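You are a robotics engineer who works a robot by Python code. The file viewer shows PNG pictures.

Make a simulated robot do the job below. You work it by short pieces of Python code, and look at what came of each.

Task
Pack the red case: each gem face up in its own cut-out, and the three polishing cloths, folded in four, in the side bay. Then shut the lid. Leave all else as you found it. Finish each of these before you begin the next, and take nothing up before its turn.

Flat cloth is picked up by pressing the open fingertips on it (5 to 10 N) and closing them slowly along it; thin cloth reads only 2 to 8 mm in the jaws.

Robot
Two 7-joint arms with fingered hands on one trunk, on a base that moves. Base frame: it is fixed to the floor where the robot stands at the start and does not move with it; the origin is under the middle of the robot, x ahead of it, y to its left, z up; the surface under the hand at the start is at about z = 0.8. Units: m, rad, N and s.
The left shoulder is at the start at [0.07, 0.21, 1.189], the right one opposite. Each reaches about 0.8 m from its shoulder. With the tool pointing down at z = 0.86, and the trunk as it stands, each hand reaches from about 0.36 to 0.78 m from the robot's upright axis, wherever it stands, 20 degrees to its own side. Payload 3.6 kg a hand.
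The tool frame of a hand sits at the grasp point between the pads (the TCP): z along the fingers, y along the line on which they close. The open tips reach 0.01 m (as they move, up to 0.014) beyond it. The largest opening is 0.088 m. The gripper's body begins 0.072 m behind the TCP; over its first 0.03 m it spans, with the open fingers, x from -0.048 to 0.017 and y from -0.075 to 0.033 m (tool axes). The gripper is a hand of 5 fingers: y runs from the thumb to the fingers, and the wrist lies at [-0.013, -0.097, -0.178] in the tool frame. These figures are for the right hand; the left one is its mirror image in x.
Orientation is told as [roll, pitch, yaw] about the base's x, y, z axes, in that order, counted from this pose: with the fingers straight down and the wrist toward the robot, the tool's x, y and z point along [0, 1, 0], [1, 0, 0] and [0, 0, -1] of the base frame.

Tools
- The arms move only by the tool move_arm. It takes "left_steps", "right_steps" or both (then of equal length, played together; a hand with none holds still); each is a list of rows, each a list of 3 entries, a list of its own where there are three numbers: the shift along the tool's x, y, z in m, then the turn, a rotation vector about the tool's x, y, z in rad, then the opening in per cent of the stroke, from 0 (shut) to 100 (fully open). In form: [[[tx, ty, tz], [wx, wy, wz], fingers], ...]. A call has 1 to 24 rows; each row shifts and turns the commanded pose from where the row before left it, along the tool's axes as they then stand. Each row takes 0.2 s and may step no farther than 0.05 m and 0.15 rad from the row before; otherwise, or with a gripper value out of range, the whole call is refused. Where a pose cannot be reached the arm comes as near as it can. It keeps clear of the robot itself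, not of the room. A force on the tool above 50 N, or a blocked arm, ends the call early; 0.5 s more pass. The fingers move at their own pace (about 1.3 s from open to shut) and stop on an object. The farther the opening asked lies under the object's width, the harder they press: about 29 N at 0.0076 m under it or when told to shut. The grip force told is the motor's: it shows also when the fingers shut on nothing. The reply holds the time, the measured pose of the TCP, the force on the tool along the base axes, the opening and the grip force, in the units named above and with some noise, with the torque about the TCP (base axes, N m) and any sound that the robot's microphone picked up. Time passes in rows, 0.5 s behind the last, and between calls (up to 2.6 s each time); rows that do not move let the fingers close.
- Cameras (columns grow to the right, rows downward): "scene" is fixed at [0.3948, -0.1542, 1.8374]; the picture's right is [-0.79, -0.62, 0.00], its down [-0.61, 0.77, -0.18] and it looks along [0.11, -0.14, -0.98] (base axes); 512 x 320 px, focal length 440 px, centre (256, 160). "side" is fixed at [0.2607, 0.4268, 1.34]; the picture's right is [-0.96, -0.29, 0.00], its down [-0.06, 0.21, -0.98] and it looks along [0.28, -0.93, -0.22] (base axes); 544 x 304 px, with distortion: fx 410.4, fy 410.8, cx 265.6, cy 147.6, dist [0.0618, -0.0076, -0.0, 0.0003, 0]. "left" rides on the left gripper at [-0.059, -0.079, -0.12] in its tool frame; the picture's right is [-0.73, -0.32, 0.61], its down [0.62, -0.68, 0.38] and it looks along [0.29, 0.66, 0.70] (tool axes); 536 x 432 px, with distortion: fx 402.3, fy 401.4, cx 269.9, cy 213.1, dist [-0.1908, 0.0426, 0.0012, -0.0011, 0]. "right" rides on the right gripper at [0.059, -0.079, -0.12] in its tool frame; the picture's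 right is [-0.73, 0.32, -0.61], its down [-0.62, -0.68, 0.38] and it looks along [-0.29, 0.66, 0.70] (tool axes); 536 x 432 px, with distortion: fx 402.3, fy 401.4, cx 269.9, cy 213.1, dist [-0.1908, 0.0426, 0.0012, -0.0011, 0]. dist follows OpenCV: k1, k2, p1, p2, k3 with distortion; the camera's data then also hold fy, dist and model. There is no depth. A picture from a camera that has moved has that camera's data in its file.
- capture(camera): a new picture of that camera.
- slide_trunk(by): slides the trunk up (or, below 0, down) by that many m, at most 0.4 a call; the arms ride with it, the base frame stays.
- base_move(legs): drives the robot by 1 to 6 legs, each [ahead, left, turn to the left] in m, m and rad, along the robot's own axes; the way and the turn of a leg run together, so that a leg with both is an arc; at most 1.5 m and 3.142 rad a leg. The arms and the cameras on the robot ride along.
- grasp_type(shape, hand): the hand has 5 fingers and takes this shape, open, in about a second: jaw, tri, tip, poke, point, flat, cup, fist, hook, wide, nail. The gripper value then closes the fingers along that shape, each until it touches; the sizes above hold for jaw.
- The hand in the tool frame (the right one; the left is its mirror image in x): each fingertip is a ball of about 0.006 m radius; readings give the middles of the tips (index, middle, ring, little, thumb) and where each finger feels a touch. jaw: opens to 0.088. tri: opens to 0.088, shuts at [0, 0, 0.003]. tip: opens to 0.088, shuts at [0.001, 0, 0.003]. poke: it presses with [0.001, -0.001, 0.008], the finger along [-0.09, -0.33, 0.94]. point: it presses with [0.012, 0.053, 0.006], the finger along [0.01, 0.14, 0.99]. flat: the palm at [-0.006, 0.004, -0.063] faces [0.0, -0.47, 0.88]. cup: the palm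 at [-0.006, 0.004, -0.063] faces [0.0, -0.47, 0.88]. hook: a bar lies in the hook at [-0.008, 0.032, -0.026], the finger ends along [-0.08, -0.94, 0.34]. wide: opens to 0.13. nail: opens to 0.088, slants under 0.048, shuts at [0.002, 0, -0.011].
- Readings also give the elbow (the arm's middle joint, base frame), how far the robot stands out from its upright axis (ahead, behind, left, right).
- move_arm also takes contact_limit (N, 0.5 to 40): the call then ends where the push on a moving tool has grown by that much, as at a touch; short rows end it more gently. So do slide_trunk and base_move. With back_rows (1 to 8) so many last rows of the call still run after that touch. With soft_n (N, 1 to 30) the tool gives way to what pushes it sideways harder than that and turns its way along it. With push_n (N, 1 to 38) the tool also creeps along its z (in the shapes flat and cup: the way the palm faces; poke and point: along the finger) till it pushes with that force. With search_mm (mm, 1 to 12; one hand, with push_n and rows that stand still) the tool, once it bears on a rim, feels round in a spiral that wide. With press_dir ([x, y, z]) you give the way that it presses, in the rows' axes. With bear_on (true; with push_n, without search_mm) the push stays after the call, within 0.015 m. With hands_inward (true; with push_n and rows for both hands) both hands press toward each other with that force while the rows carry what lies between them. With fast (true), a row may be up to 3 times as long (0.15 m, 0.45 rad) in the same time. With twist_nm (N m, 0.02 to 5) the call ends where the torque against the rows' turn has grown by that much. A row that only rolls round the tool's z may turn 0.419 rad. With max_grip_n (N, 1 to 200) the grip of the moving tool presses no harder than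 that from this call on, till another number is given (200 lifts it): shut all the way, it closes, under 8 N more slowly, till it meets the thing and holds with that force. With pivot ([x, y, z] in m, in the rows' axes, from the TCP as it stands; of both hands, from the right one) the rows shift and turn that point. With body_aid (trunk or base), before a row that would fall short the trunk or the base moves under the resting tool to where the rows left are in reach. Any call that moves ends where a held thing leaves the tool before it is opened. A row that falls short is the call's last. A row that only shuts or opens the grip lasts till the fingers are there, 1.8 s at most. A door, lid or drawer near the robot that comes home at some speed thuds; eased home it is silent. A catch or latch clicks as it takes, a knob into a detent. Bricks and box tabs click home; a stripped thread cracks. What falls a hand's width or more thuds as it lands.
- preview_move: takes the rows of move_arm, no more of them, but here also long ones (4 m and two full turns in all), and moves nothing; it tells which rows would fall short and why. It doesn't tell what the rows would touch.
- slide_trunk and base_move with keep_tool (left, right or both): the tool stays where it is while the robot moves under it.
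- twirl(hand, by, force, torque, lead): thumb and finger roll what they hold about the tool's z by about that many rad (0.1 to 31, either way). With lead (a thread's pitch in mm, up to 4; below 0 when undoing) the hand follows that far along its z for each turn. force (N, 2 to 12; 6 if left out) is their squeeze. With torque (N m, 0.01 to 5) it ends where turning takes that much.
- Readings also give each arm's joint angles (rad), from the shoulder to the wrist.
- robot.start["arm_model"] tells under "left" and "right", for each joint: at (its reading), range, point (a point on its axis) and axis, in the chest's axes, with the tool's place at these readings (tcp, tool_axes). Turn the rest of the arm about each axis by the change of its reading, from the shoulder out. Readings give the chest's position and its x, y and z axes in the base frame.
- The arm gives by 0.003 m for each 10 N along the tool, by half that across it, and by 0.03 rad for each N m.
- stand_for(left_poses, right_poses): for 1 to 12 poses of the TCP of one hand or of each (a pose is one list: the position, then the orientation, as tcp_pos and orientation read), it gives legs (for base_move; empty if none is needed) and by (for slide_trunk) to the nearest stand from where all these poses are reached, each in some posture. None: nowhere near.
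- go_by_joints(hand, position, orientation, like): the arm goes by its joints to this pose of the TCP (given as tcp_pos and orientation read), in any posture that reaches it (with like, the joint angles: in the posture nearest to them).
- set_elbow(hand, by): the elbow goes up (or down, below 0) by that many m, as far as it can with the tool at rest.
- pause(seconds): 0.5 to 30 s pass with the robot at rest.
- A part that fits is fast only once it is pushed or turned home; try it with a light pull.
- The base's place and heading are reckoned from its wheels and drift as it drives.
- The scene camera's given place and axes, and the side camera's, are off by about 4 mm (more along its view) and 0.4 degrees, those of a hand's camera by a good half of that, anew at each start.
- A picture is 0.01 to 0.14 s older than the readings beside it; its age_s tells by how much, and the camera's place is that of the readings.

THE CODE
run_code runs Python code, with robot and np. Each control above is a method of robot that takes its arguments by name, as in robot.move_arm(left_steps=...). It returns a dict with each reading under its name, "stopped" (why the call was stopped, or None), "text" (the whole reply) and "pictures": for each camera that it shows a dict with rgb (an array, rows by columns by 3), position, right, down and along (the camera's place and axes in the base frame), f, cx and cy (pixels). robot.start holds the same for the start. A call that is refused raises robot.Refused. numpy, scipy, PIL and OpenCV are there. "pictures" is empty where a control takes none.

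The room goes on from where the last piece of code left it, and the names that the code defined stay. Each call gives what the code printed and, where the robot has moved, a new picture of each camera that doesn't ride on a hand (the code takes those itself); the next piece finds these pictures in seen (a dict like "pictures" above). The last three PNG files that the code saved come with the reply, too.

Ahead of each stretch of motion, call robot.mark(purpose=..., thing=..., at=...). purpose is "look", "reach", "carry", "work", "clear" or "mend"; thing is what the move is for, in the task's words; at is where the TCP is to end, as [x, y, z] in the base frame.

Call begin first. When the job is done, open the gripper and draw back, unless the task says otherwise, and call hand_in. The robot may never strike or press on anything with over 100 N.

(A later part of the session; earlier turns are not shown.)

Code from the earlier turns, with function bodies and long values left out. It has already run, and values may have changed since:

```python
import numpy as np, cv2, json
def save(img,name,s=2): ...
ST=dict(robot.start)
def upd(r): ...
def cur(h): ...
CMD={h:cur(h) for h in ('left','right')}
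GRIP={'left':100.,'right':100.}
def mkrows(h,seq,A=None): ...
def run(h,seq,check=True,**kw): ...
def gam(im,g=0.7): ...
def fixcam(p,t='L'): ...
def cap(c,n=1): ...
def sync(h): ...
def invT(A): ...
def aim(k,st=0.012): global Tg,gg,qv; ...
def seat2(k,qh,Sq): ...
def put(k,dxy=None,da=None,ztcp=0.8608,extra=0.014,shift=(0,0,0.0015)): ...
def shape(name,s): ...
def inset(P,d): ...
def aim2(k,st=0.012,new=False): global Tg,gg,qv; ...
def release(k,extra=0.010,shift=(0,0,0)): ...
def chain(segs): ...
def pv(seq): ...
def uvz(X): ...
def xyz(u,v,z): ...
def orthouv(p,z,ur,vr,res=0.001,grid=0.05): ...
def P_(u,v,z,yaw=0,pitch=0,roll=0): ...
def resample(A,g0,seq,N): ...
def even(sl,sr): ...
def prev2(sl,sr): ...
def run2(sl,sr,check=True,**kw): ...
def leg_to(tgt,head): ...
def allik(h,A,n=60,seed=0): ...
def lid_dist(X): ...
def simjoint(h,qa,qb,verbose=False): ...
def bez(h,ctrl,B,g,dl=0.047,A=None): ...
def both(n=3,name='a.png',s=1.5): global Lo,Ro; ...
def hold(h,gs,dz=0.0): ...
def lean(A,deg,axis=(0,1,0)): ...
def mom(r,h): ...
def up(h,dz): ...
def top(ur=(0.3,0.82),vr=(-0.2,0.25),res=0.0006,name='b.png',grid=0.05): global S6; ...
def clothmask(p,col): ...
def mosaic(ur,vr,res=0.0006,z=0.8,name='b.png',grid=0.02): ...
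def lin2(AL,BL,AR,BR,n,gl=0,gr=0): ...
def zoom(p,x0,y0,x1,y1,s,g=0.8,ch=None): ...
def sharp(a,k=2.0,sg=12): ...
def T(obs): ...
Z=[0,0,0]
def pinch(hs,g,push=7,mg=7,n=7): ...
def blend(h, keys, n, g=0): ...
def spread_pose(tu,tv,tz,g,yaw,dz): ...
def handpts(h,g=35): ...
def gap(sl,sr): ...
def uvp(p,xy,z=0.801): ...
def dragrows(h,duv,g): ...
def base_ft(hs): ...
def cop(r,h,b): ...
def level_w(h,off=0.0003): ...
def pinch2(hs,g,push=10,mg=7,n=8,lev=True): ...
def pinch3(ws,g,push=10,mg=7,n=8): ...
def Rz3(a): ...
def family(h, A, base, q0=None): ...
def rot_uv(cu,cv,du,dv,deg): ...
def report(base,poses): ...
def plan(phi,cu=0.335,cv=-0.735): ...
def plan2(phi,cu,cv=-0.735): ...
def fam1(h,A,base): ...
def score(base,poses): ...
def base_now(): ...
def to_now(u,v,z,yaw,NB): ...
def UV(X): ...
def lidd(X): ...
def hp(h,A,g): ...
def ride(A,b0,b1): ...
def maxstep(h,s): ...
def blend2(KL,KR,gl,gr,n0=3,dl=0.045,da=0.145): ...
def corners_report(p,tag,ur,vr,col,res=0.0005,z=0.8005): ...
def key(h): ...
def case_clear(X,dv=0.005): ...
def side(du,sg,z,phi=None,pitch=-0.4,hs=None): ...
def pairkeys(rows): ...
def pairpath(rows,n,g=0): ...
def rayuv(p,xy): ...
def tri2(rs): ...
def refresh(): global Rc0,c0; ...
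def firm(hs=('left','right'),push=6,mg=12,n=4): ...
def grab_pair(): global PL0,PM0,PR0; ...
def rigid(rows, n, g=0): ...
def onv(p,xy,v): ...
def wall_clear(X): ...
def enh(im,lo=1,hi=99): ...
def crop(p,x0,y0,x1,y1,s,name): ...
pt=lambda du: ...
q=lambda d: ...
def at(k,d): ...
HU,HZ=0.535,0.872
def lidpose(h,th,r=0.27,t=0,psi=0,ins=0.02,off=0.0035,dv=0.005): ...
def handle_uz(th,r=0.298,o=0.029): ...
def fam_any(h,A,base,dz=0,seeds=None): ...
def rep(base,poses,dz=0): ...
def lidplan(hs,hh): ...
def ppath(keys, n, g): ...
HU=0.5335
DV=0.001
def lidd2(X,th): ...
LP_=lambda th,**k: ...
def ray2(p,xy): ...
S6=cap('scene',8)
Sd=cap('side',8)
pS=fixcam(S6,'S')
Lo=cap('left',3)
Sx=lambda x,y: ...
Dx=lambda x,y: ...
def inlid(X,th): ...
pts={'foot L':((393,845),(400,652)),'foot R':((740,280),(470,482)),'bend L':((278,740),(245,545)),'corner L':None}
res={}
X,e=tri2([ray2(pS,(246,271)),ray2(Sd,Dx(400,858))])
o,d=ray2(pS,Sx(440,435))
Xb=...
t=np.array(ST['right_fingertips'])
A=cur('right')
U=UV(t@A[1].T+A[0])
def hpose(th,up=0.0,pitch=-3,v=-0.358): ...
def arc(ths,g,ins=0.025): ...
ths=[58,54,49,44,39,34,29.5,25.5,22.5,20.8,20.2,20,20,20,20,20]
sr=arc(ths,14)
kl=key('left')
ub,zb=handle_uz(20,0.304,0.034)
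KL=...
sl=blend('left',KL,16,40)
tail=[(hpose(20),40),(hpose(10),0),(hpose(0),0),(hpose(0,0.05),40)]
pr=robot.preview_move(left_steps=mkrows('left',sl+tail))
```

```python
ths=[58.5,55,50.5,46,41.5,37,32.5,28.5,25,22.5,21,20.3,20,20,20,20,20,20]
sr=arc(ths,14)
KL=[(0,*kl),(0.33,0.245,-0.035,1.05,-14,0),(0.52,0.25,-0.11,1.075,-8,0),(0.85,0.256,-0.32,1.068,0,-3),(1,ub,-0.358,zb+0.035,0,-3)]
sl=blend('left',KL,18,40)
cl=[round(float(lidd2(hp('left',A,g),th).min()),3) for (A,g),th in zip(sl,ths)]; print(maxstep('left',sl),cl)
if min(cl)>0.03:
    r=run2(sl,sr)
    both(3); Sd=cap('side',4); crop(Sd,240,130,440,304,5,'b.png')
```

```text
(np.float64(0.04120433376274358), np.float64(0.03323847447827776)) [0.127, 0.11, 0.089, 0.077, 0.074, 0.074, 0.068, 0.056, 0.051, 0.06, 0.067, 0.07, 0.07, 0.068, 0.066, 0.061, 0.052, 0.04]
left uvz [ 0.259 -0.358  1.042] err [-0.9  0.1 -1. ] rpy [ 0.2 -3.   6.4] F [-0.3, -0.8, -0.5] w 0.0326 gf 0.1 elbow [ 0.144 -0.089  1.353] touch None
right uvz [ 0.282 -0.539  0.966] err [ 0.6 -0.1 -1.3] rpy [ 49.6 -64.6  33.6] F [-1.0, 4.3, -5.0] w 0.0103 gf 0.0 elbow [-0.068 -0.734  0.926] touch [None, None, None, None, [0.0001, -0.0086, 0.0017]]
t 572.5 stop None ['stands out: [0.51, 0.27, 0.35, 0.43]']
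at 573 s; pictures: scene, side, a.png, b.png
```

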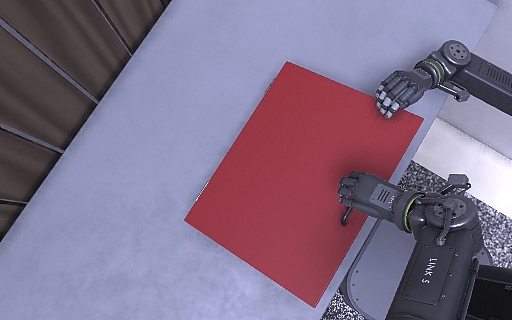

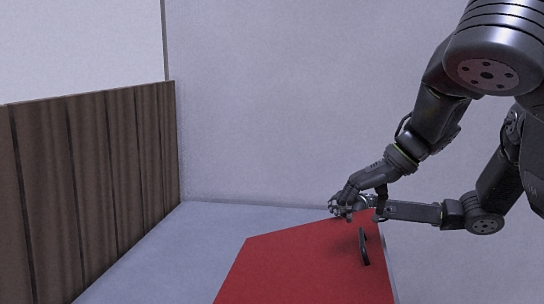

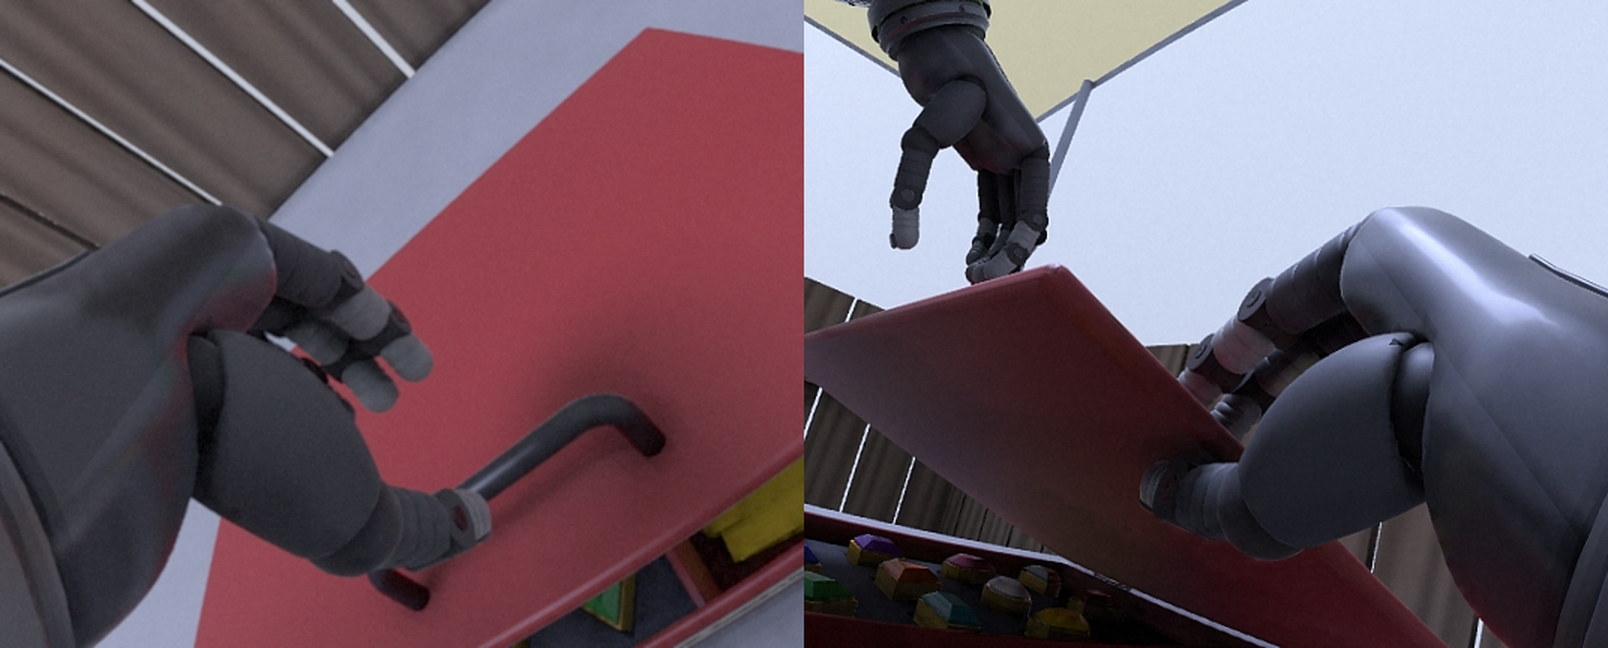

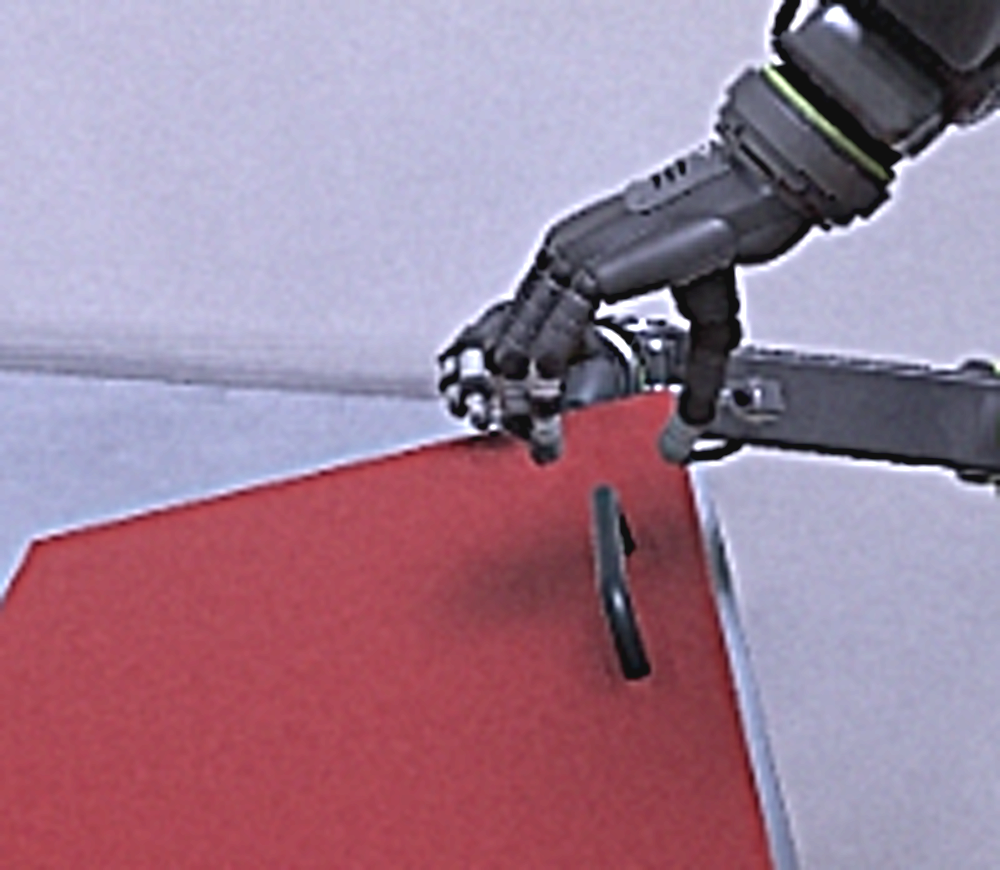

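```python
pL=fixcam(Lo)
for nm,xy in [('bar',(520,460)),('foot R',(655,447)),('foot L',(421,601))]:
    o,d=ray2(pL,(xy[0]/1.5,xy[1]/1.5))
    print(nm,[np.round(o+d*(z-o[2])/d[2],4).tolist() for z in ((1.0,1.004,1.008) if nm=='bar' else (0.974,0.978,0.982))])
sb=onv(Sd,(240+605/5-0.5,130+535/5-0.5),-0.352); sf=onv(Sd,(240+545/5-0.5,130+447/5-0.5),-0.358); stb=onv(Sd,(240+675/5-0.5,130+447/5-0.5),-0.358)
t=np.array(ST['left_fingertips']); A=cur('left'); U=UV(t@A[1].T+A[0])
print('side bar',sb,'finger',sf,U[0],'thumb',stb,U[4])
t=np.array(ST['right_fingertips']); A=cur('right'); Ur=UV(t@A[1].T+A[0]); print('right thumb in lid frame',inlid(Ur[4],20))
```

```text
bar [[0.258, -0.3645, 1.0], [0.2558, -0.3659, 1.004], [0.2537, -0.3673, 1.008]]
foot R [[0.2473, -0.3975, 0.974], [0.2457, -0.3979, 0.978], [0.244, -0.3984, 0.982]]
foot L [[0.248, -0.2975, 0.974], [0.2463, -0.3001, 0.978], [0.2447, -0.3027, 0.982]]
side bar [ 0.259 -0.352  1.004] finger [ 0.282 -0.358  1.035] [ 0.283 -0.363  1.04 ] thumb [ 0.234 -0.358  1.038] [ 0.234 -0.358  1.038]
right thumb in lid frame (0.2693, -0.0113)
at 573 s; pictures: none, as the robot has not moved
```

```python
robot.mark(purpose='reach',thing='handle of the lid',at=list(map(float,xyz(0.2568,-0.358,1.0))))
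sync('left'); kl=key('left')
sl=blend('left',[(0,*kl),(0.6,0.2568,-0.358,1.01,0,-3),(1,0.2568,-0.358,1.0,0,-3)],4,33)
r=run('left',sl)
r=upd(robot.move_arm(left_steps=[[Z,Z,0]]*3,max_grip_n=12)); GRIP['left']=0
print(r['stopped'],uvz(r['left_tcp_pos']),r['left_force'],r['left_grip_width'],r['left_gripper_force'],r.get('left_touch'),r['left_fingertips'],'R',r['right_force'],r.get('right_touch'))
both(3); Sd=cap('side',4); crop(Sd,300,170,420,290,7,'b.png')
```

```text
left t 574.0 pos [ 0.295 -0.327  1.   ] rpy [-0.2 -3.2  6.5] err mm [0.3 0.4 0.5] deg [-0.1 -0.2  0.1] F [-0.6, -0.9, -0.4] w 0.0299 gf 0.1 stop None
    ['right_touch: [-, -, -, -, [0.0002, -0.0077, 0.0011]]', "left joints allow a turn about the tool's z of: [1.047, -1.92]"]
None [ 0.258 -0.358  1.   ] [2.4, -1.3, -0.3] 0.0058 11.5 [[-0.0053, 0.0046, 0.0006], [0.0085, 0.0034, 0.0012], [0.0231, 0.005, -0.0007], [0.0386, 0.0038, -0.005], [0.0, -0.0047, -0.0002]] [[-0.0053, 0.0088, 0.0026], [0.0098, 0.0077, 0.0034], [0.0234, 0.0095, -0.0001], [0.0369, 0.0052, -0.01], [-0.0001, -0.0082, 0.0022]] R [-1.3, 5.2, -5.0] [None, None, None, None, [-0.0001, -0.0074, 0.001]]
at 576 s; pictures: scene, side, a.png, b.png
```

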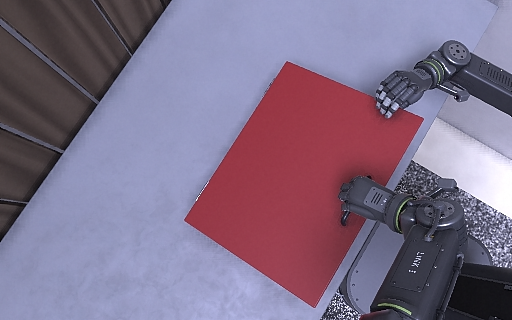

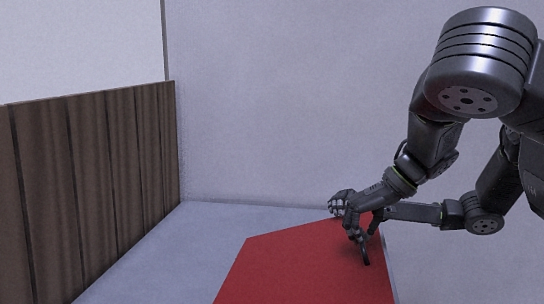

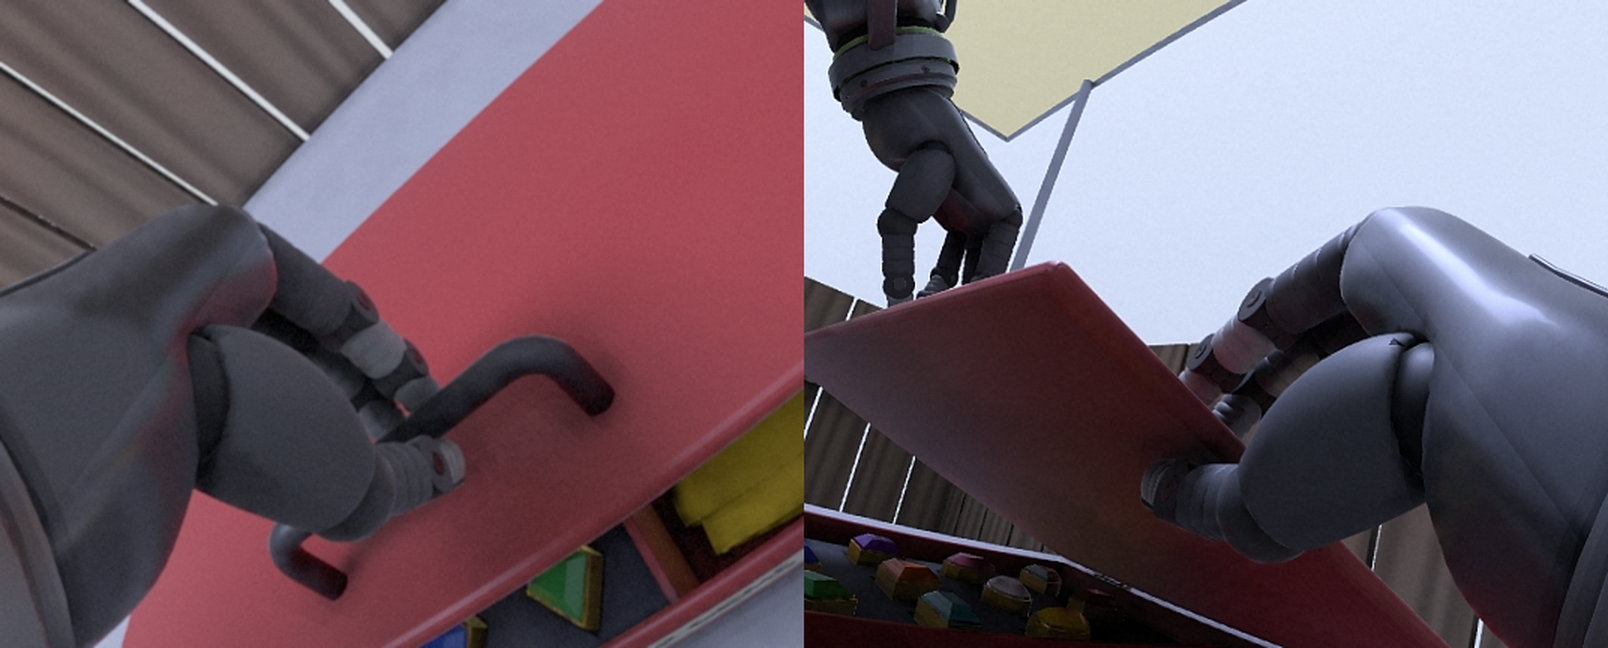

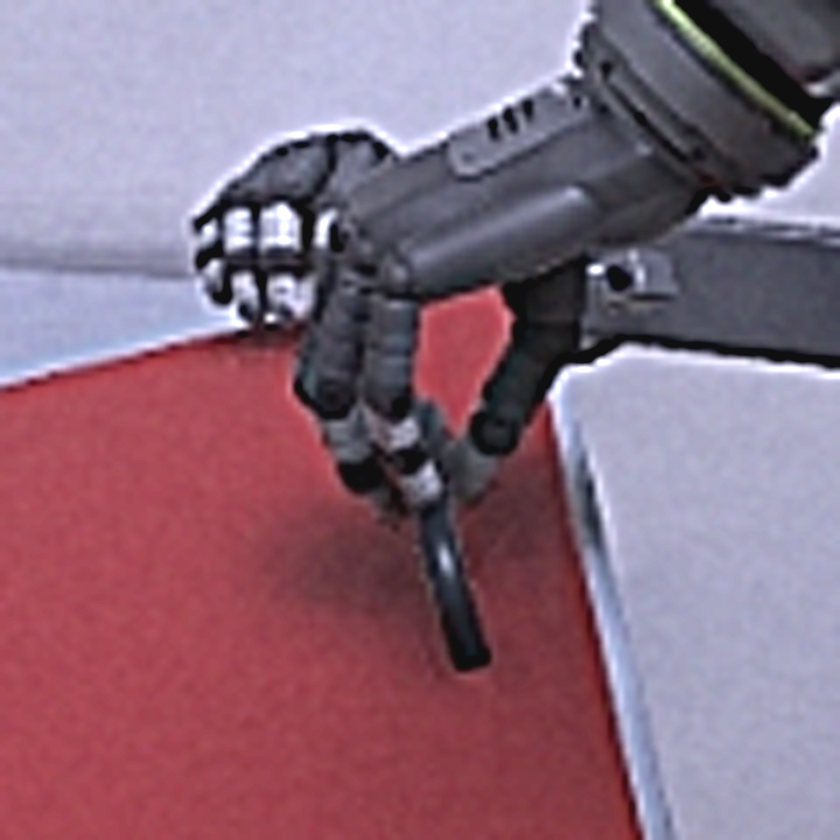

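```python
import inspect
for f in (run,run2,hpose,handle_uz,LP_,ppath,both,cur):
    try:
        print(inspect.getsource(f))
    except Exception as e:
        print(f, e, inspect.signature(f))
print(ST.keys())
print(ST.get('text'))
both('z0')
```

```text
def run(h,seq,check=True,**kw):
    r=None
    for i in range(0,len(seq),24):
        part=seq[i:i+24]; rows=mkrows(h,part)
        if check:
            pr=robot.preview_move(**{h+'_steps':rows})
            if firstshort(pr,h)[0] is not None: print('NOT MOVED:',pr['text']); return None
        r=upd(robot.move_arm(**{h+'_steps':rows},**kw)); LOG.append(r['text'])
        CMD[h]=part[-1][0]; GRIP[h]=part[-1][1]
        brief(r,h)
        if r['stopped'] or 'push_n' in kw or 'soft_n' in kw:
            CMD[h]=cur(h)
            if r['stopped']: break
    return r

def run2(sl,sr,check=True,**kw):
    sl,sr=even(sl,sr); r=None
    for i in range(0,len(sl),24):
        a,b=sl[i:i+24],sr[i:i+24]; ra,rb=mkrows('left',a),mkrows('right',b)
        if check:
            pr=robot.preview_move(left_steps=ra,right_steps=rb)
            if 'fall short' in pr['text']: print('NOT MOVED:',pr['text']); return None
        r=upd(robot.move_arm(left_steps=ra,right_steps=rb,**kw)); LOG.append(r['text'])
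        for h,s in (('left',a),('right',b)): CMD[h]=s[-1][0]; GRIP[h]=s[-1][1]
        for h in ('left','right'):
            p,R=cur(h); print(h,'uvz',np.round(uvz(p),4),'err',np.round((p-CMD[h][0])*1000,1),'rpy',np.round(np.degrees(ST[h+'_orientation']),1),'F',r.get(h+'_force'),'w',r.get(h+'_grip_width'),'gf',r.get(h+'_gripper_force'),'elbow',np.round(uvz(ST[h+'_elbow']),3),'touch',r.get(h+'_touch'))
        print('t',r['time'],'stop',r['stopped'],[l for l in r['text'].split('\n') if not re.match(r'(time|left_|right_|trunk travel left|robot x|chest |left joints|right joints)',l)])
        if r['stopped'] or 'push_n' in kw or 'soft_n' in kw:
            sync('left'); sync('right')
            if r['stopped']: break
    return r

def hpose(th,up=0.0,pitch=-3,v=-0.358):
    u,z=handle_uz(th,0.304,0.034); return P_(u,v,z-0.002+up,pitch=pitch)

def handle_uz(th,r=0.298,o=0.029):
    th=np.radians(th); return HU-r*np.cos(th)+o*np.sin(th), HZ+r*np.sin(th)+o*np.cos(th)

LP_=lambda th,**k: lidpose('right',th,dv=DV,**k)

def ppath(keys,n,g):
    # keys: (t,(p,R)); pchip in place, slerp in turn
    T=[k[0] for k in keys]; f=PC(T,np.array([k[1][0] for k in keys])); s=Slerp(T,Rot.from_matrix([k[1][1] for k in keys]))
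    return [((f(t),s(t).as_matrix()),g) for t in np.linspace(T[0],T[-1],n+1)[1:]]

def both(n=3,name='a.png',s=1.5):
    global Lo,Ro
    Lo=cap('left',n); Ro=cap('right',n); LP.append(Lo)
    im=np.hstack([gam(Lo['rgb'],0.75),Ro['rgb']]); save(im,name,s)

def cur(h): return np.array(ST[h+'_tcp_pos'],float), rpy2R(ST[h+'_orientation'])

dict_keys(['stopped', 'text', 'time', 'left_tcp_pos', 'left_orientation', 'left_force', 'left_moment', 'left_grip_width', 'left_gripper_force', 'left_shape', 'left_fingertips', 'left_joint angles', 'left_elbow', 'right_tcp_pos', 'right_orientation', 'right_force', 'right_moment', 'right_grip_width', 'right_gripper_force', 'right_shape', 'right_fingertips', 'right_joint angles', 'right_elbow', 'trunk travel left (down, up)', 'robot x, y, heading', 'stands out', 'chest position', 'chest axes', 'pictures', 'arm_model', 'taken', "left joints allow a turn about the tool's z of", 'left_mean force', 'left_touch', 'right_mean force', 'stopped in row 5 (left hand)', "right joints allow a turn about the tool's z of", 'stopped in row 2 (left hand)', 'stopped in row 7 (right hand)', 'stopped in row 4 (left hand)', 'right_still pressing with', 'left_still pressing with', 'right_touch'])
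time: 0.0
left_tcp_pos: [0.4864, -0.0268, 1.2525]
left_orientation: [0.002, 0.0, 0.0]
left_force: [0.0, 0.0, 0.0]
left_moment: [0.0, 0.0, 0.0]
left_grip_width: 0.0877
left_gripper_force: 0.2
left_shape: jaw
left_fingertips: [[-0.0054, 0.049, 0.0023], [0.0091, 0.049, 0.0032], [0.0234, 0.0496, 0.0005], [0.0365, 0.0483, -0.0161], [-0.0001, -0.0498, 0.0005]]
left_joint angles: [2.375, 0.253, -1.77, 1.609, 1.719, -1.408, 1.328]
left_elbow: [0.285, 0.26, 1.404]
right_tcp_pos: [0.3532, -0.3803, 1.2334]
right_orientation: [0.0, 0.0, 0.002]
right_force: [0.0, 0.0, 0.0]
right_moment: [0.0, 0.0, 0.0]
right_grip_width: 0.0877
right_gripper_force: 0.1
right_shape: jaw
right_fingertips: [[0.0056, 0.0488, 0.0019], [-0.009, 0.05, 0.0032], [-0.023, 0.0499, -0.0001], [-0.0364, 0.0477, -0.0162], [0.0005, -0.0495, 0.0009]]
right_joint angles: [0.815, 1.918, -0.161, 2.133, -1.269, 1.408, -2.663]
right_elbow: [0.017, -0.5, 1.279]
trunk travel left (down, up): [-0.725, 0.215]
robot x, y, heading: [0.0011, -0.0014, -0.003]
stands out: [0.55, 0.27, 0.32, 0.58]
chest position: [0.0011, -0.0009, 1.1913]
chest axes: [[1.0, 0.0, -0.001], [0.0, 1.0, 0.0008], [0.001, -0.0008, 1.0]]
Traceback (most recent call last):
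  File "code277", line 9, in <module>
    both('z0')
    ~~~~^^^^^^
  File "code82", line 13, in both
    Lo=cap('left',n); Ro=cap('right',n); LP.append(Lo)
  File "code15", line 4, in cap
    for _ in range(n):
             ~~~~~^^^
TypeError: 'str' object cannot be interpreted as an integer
at 576 s; pictures: none, as the robot has not moved
```

```python
both(3)
S=cap('side',3); C=cap('scene',3)
save(S['rgb'],'b.png',2); save(C['rgb'],'c.png',2)
for h in ('left','right'):
    p,R=cur(h); print(h,np.round(uvz(p),4),np.round(np.degrees(ST[h+'_orientation']),1),ST[h+'_force'],ST[h+'_grip_width'],GRIP[h], np.round(uvz(CMD[h][0]),4))
print(DV)
```

```text
left [ 0.258 -0.358  1.   ] [ 0.  -3.2  6.2] [2.4, -1.3, -0.3] 0.0058 0 [ 0.257 -0.358  1.   ]
right [ 0.282 -0.539  0.966] [ 49.6 -64.5  33.6] [-1.3, 5.2, -5.0] 0.0112 14 [ 0.281 -0.539  0.968]
0.001
at 576 s; pictures: a.png, b.png, c.png
```

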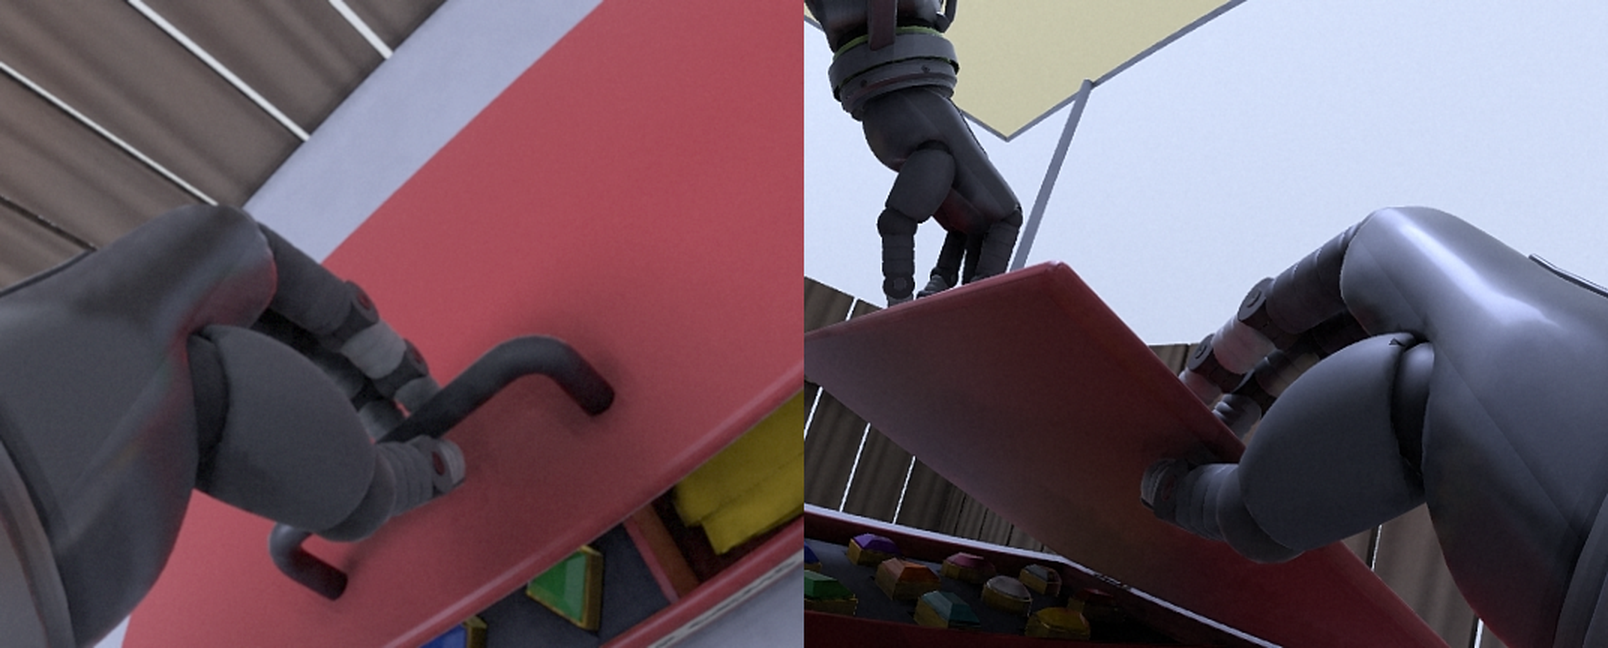

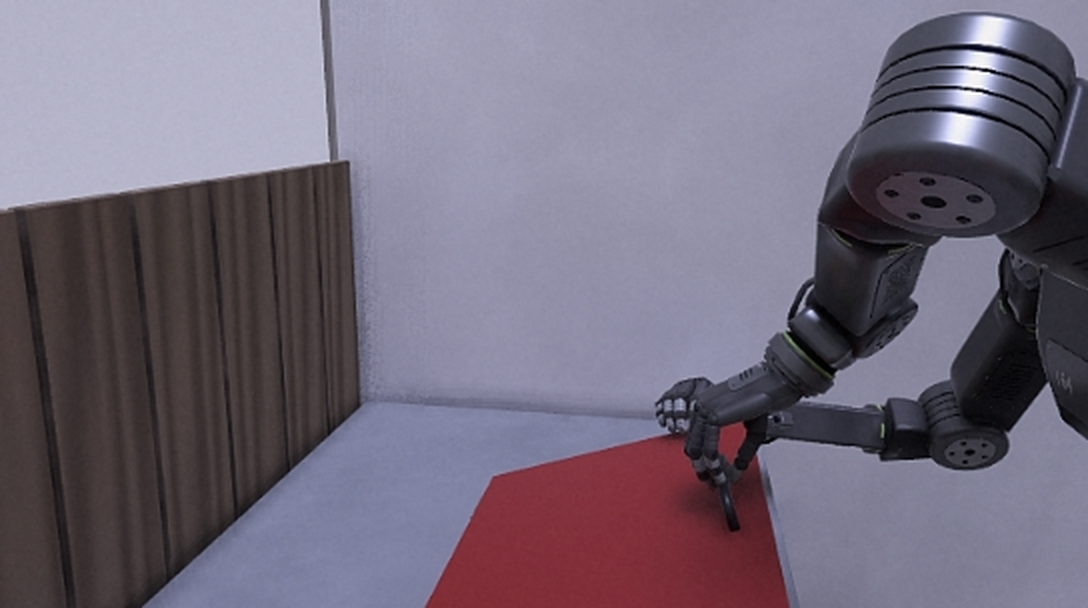

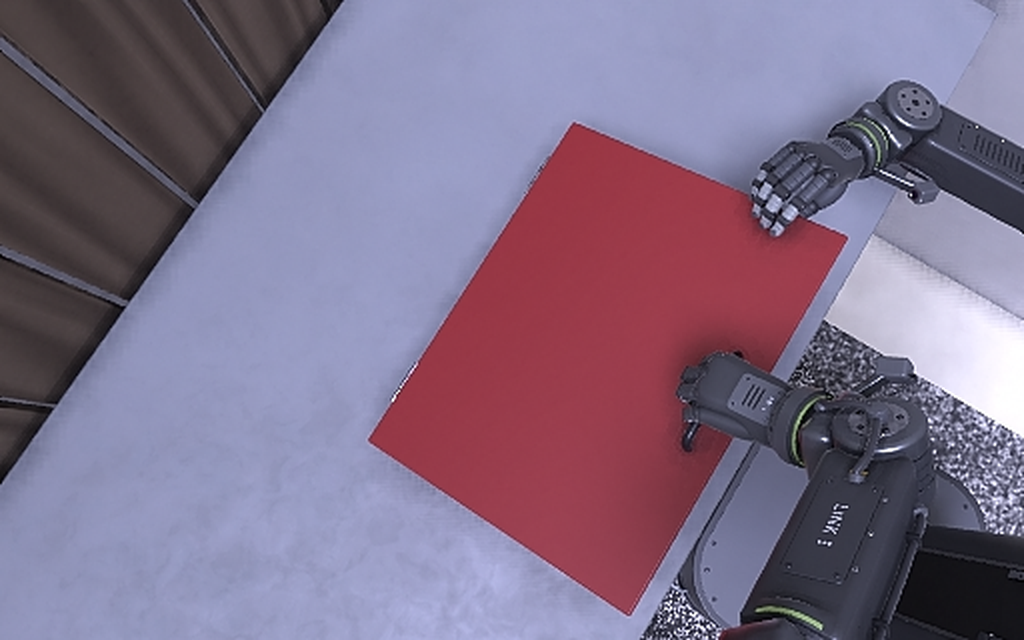

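```python
print(CMD['right'][0], LP_(20,t=12,psi=-15,ins=0.025)[0])
endp=LP_(20,t=12,psi=-15,ins=-0.07)
robot.mark(purpose='clear',thing='lid',at=[float(x) for x in endp[0]])
p0=CMD['right']
r=run('right',[(p0,36),(p0,36)])
print(ST['left_force'],ST['left_grip_width'],ST.get('left_touch'),np.round(uvz(cur('left')[0]),4))
both(2)
```

```text
[ 0.339 -0.504  0.968] [ 0.339 -0.504  0.968]
right t 577.7 pos [ 0.339 -0.504  0.968] rpy [ 49.6 -64.6  33.6] err mm [ 0.   0.3 -0.1] deg [ 0.2 -0.3 -0.3] F [0.3, 3.7, -2.6] w 0.0304 gf 0.1 stop None
    ['left_mean force: [1.78, -1.01, -0.46]', 'left_touch: [[-0.005, 0.0038, 0.0011], [0.0092, 0.0034, 0.0014], [0.0231, 0.0049, -0.0001], [0.0397, 0.0038, -0.005], [0.0001, -0.0052, 0.001]]', 'right_mean force: [-0.12, 4.37, -2.79]', "right joints allow a turn about the tool's z of: [1.222, -0.698]"]
[0.9, -1.1, -0.5] 0.0045 [[-0.005, 0.0038, 0.0011], [0.0092, 0.0034, 0.0014], [0.0231, 0.0049, -0.0001], [0.0397, 0.0038, -0.005], [0.0001, -0.0052, 0.001]] [ 0.258 -0.358  0.999]
at 578 s; pictures: scene, side, a.png
```

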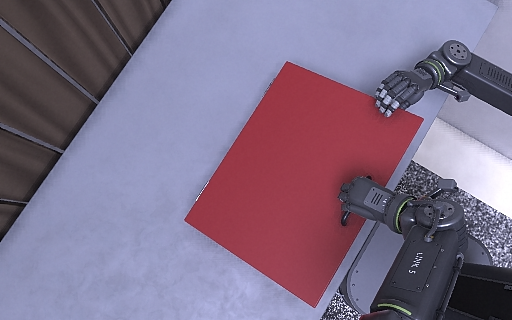

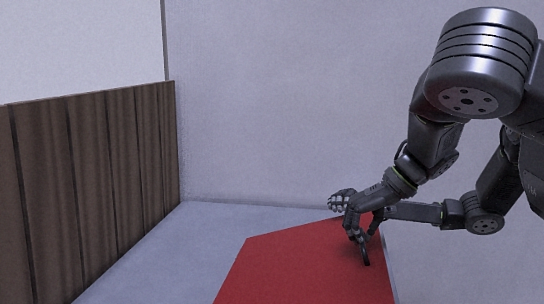

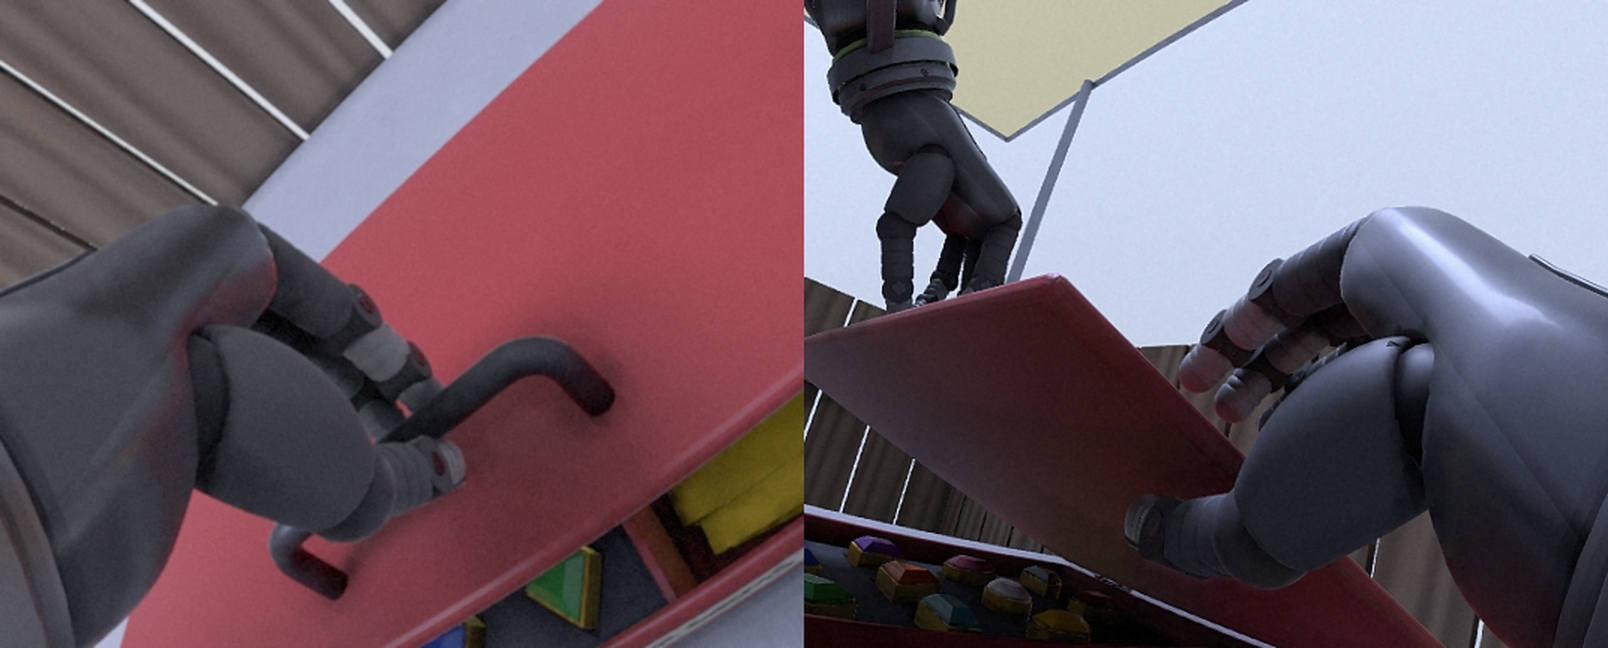

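```python
A=LP_(20,t=12,psi=-15,ins=0.025); B=LP_(20,t=12,psi=-15,ins=-0.03); Cc=LP_(20,t=12,psi=-15,ins=-0.075)
Cc=(Cc[0]+np.array([0,0,0.02]),Cc[1])
seq=ppath([(0,A),(0.6,B),(1,Cc)],7,36)
seq=[(p,g) for (p,_),g in zip(seq,[36,36,36,40,50,62,75])]
pr=robot.preview_move(right_steps=mkrows('right',seq)); print(pr['text'][:600])
print(np.round(uvz(ST['right_elbow']),3), np.round(uvz(Cc[0]),3))
```

```text
every row is in reach
right fingertips at the last pose, as now bent (base frame): [[0.354, -0.593, 1.008], [0.367, -0.596, 1.003], [0.38, -0.602, 1.0], [0.392, -0.613, 1.0], [0.342, -0.606, 0.966]]
[-0.069 -0.735  0.926] [ 0.281 -0.639  0.988]
at 578 s; pictures: scene, side
```

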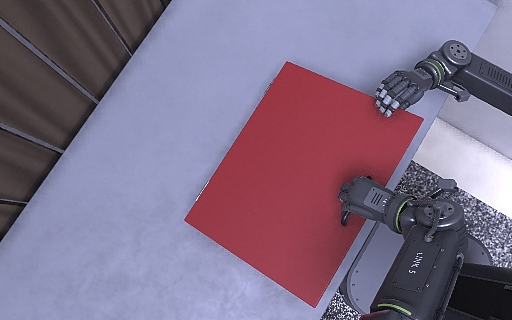

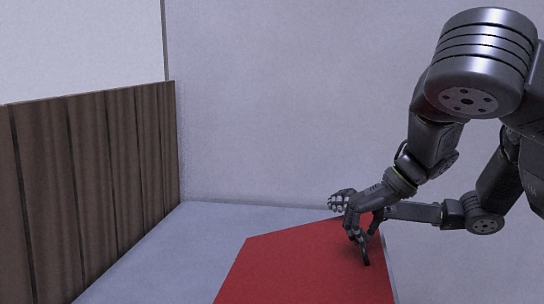

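```python
seq=[(p,g) for (p,_),g in zip(seq,[36,36,36,40,60,80,100])]
robot.mark(purpose='clear',thing='lid',at=[float(x) for x in Cc[0]])
r=run('right',seq)
print(np.round(uvz(ST['right_elbow']),3))
print(ST['left_force'],ST['left_grip_width'],ST.get('left_touch'),np.round(uvz(cur('left')[0]),4))
both(2)
```

```text
right t 579.8 pos [ 0.35  -0.604  0.988] rpy [ 49.6 -64.5  33.6] err mm [ 0.1  0.1 -0. ] deg [ 0.2 -0.2 -0.3] F [0.1, 4.2, -2.6] w 0.0806 gf 0.0 stop None
    ['left_touch: [[-0.0047, 0.0032, 0.002], [0.009, 0.0038, 0.0011], [0.0231, 0.0055, 0.0007], [0.038, 0.0033, -0.0048], [0.0002, -0.0046, 0.0009]]', "right joints allow a turn about the tool's z of: [1.396, -0.175]"]
[-0.063 -0.772  0.953]
[1.1, -0.5, -0.3] 0.0045 [[-0.0047, 0.0032, 0.002], [0.009, 0.0038, 0.0011], [0.0231, 0.0055, 0.0007], [0.038, 0.0033, -0.0048], [0.0002, -0.0046, 0.0009]] [ 0.258 -0.358  0.999]
at 582 s; pictures: scene, side, a.png
```

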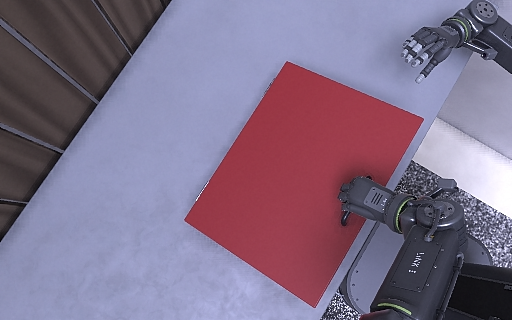

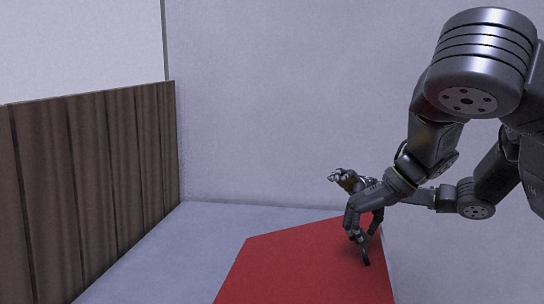

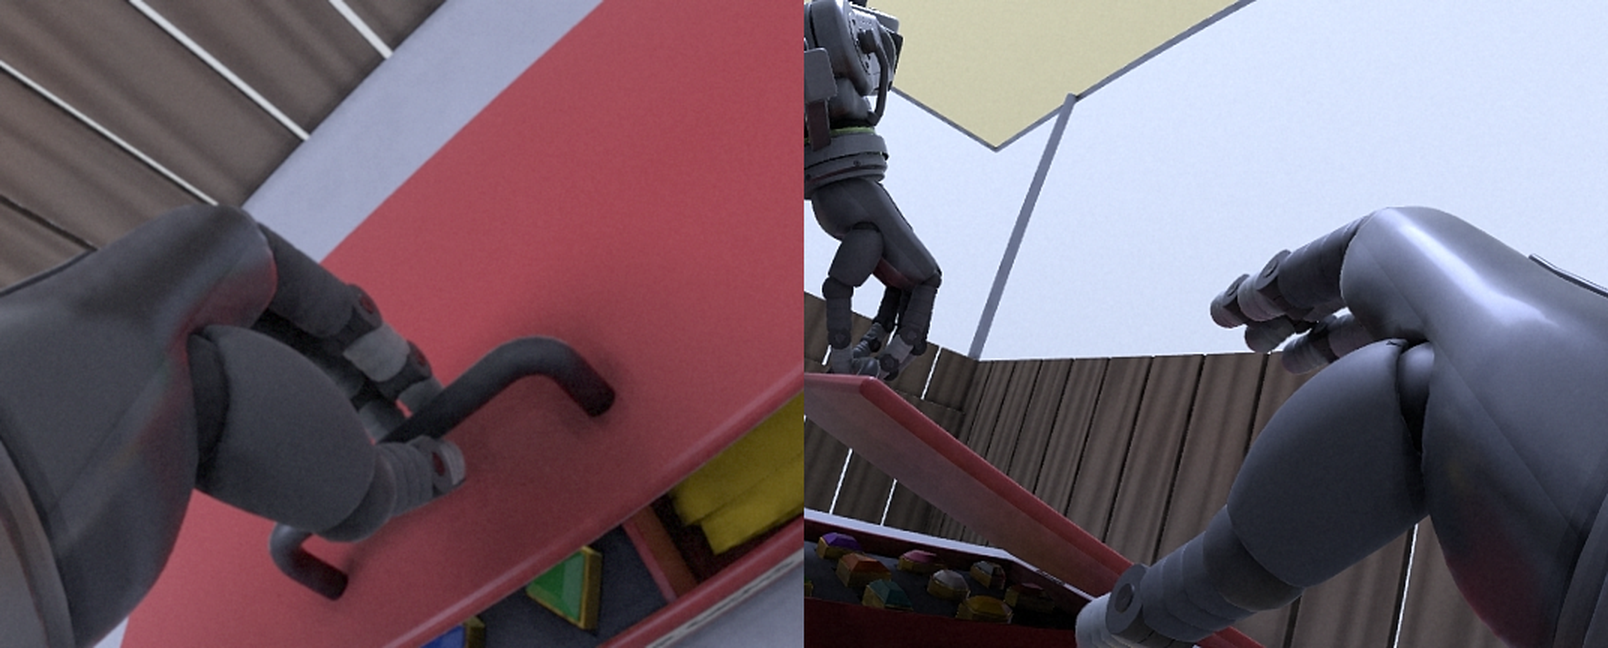

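```python
c=uvz(CMD['left'][0]); m=uvz(cur('left')[0])
rad=np.hypot(HU-m[0],m[2]-HZ); a0=np.degrees(np.arctan2(c[2]-HZ,HU-c[0])); print(c,m,rad,a0)
def hp2(a,rad=rad+0.0005):
    a=np.radians(a); return P_(HU-rad*np.cos(a),-0.358,HZ+rad*np.sin(a),pitch=-3)
s=np.linspace(0,1,11)[1:]; s=0.5*s+0.5*(0.5-0.5*np.cos(np.pi*s))
angs=a0+(8.5-a0)*s
seq=[(hp2(a),0) for a in angs]
robot.mark(purpose='work',thing='lid',at=[float(x) for x in hp2(6.0)[0]])
r=run('left',seq)
print(ST['left_force'],ST['left_grip_width'],ST.get('left_touch'),np.round(uvz(cur('left')[0]),4))
both(2)
```

```text
[ 0.257 -0.358  1.   ] [ 0.258 -0.358  0.999] 0.3038780956829892 24.82501890086317
left t 584.8 pos [ 0.272 -0.33   0.917] rpy [-0.1 -3.2  6.3] err mm [ 1.  -0.1  0. ] deg [-0.1 -0.2 -0.1] F [0.4, -0.9, -0.4] w 0.0049 gf 12.6 stop None
    ['left_touch: [[-0.0054, 0.0037, 0.0012], [0.0088, 0.0037, 0.001], [0.023, 0.004, -0.0015], [0.037, 0.0027, -0.0061], [0.0003, -0.005, -0.0003]]', "left joints allow a turn about the tool's z of: [6.283, -1.396]"]
[0.4, -0.9, -0.4] 0.0049 [[-0.0054, 0.0037, 0.0012], [0.0088, 0.0037, 0.001], [0.023, 0.004, -0.0015], [0.037, 0.0027, -0.0061], [0.0003, -0.005, -0.0003]] [ 0.233 -0.358  0.917]
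at 587 s; pictures: scene, side, a.png
```

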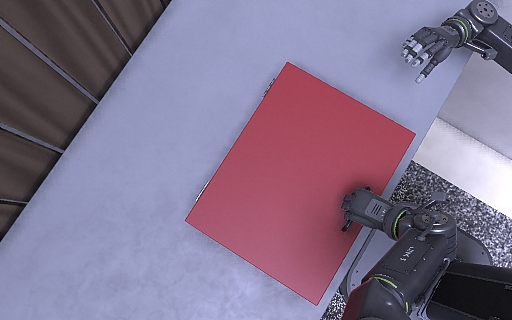

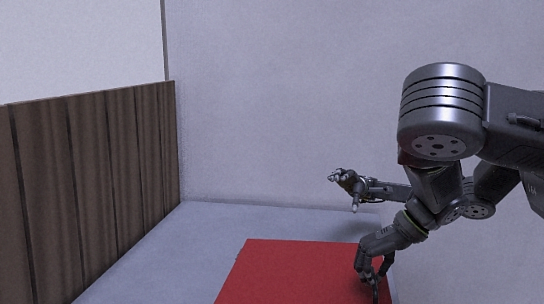

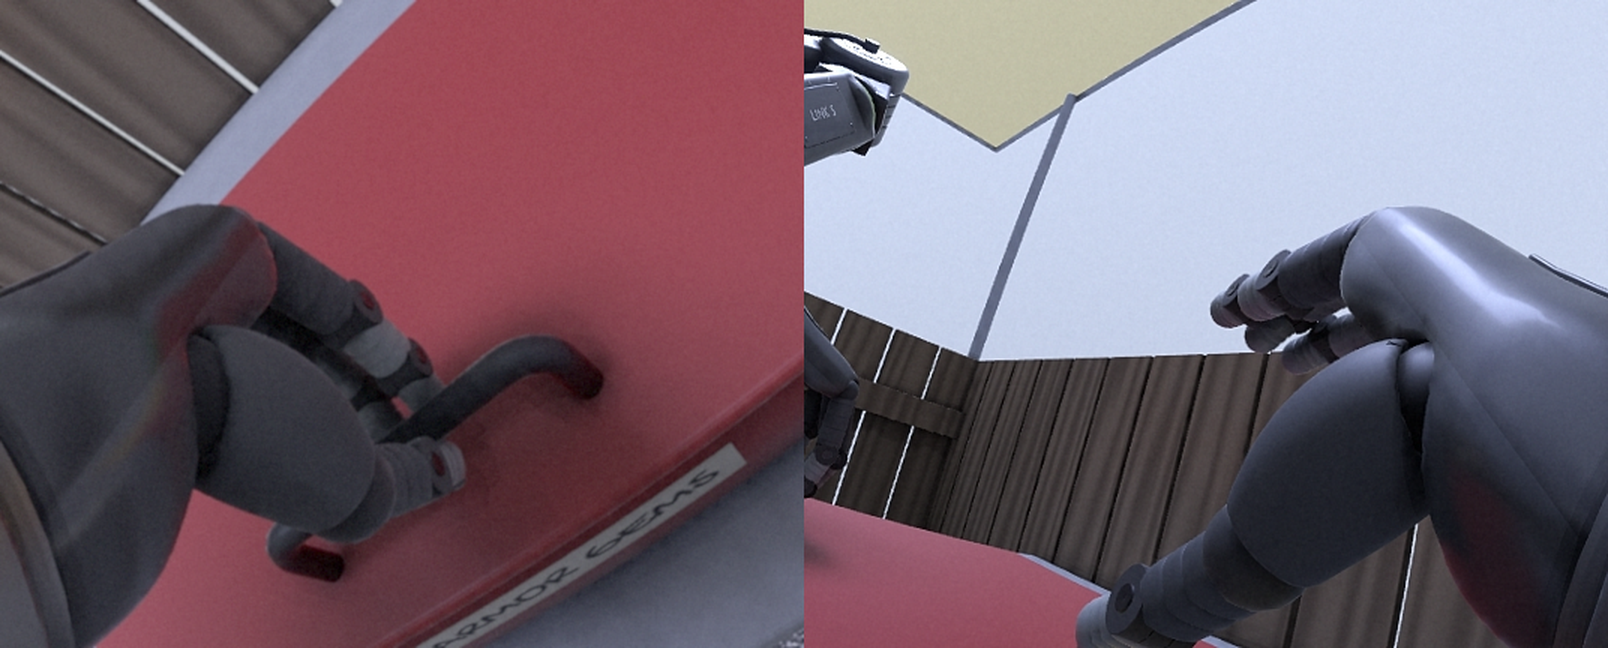

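```python
seq=[(hp2(a),0) for a in np.arange(8.0,4.7,-0.4)]
print(len(seq), uvz(seq[-1][0][0]))
robot.mark(purpose='work',thing='lid',at=[float(x) for x in hp2(6.0)[0]])
r=run('left',seq,contact_limit=4)
print(r['text'])
print(ST['left_force'],ST['left_grip_width'],ST.get('left_touch'),np.round(uvz(cur('left')[0]),4))
both(2)
```

```text
9 [ 0.23  -0.358  0.897]
left t 589.7 pos [ 0.27  -0.33   0.902] rpy [ 0.2 -3.2  5.7] err mm [ 1.4 -0.3  4.9] deg [ 0.2 -0.2 -0.7] F [-0.1, 0.2, 0.0] w 0.0047 gf 11.8 stop stopped in row 9 (left hand): the force on the tool changed by as much as was asked; the commanded pose now lies on the row's line, as far along as the tool got
    ['left_touch: [[-0.0048, 0.0034, -0.0005], [0.0091, 0.0026, -0.0002], [0.023, 0.0035, -0.0025], [0.0376, 0.0036, -0.0058], [-0.0001, -0.0051, -0.001]]', "left joints allow a turn about the tool's z of: [6.283, -1.222]", "stopped in row 9 (left hand): the force on the tool changed by as much as was asked; the commanded pose now lies on the row's line, as far along as the tool got"]
time: 589.7
left_tcp_pos: [0.27, -0.3304, 0.9024]
left_orientation: [0.003, -0.056, 0.099]
left_force: [-0.1, 0.2, 0.0]
left_moment: [0.05, 0.03, -0.18]
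left_grip_width: 0.0047
left_gripper_force: 11.8
left_shape: jaw
left_fingertips: [[-0.0053, 0.007, 0.0026], [0.0094, 0.0057, 0.0035], [0.023, 0.0079, 0.0005], [0.0357, 0.0051, -0.0105], [0.0003, -0.0078, 0.0015]]
left_touch: [[-0.0048, 0.0034, -0.0005], [0.0091, 0.0026, -0.0002], [0.023, 0.0035, -0.0025], [0.0376, 0.0036, -0.0058], [-0.0001, -0.0051, -0.001]]
left_joint angles: [1.855, 0.173, -2.271, 2.222, 0.74, -1.293, 2.309]
left_elbow: [0.204, -0.108, 1.26]
right_tcp_pos: [0.3503, -0.6034, 0.9878]
right_orientation: [0.866, -1.128, 0.586]
right_force: [0.0, 4.8, -3.0]
right_moment: [0.59, -0.06, -0.04]
right_grip_width: 0.0806
right_gripper_force: 0.1
right_shape: jaw
right_fingertips: [[0.0049, 0.0479, 0.0028], [-0.0101, 0.0505, 0.0029], [-0.0229, 0.0505, -0.0003], [-0.0361, 0.0477, -0.0161], [0.0005, -0.0502, 0.0008]]
right_joint angles: [0.051, 0.653, 0.113, 1.487, 2.536, -1.306, -1.255]
right_elbow: [0.023, -0.774, 0.952]
left joints allow a turn about the tool's z of: [6.283, -1.222]
trunk travel left (down, up): [-0.728, 0.212]
robot x, y, heading: [-0.1333, -0.3878, 0.118]
stands out: [0.51, 0.27, 0.32, 0.51]
chest position: [-0.1326, -0.3911, 1.1944]
chest axes: [[0.9931, 0.1174, -0.0013], [-0.1174, 0.9931, 0.0006], [0.0014, -0.0004, 1.0]]
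stopped in row 9 (left hand): the force on the tool changed by as much as was asked; the commanded pose now lies on the row's line, as far along as the tool got
[-0.1, 0.2, 0.0] 0.0047 [[-0.0048, 0.0034, -0.0005], [0.0091, 0.0026, -0.0002], [0.023, 0.0035, -0.0025], [0.0376, 0.0036, -0.0058], [-0.0001, -0.0051, -0.001]] [ 0.232 -0.358  0.902]
at 591 s; pictures: scene, side, a.png
```

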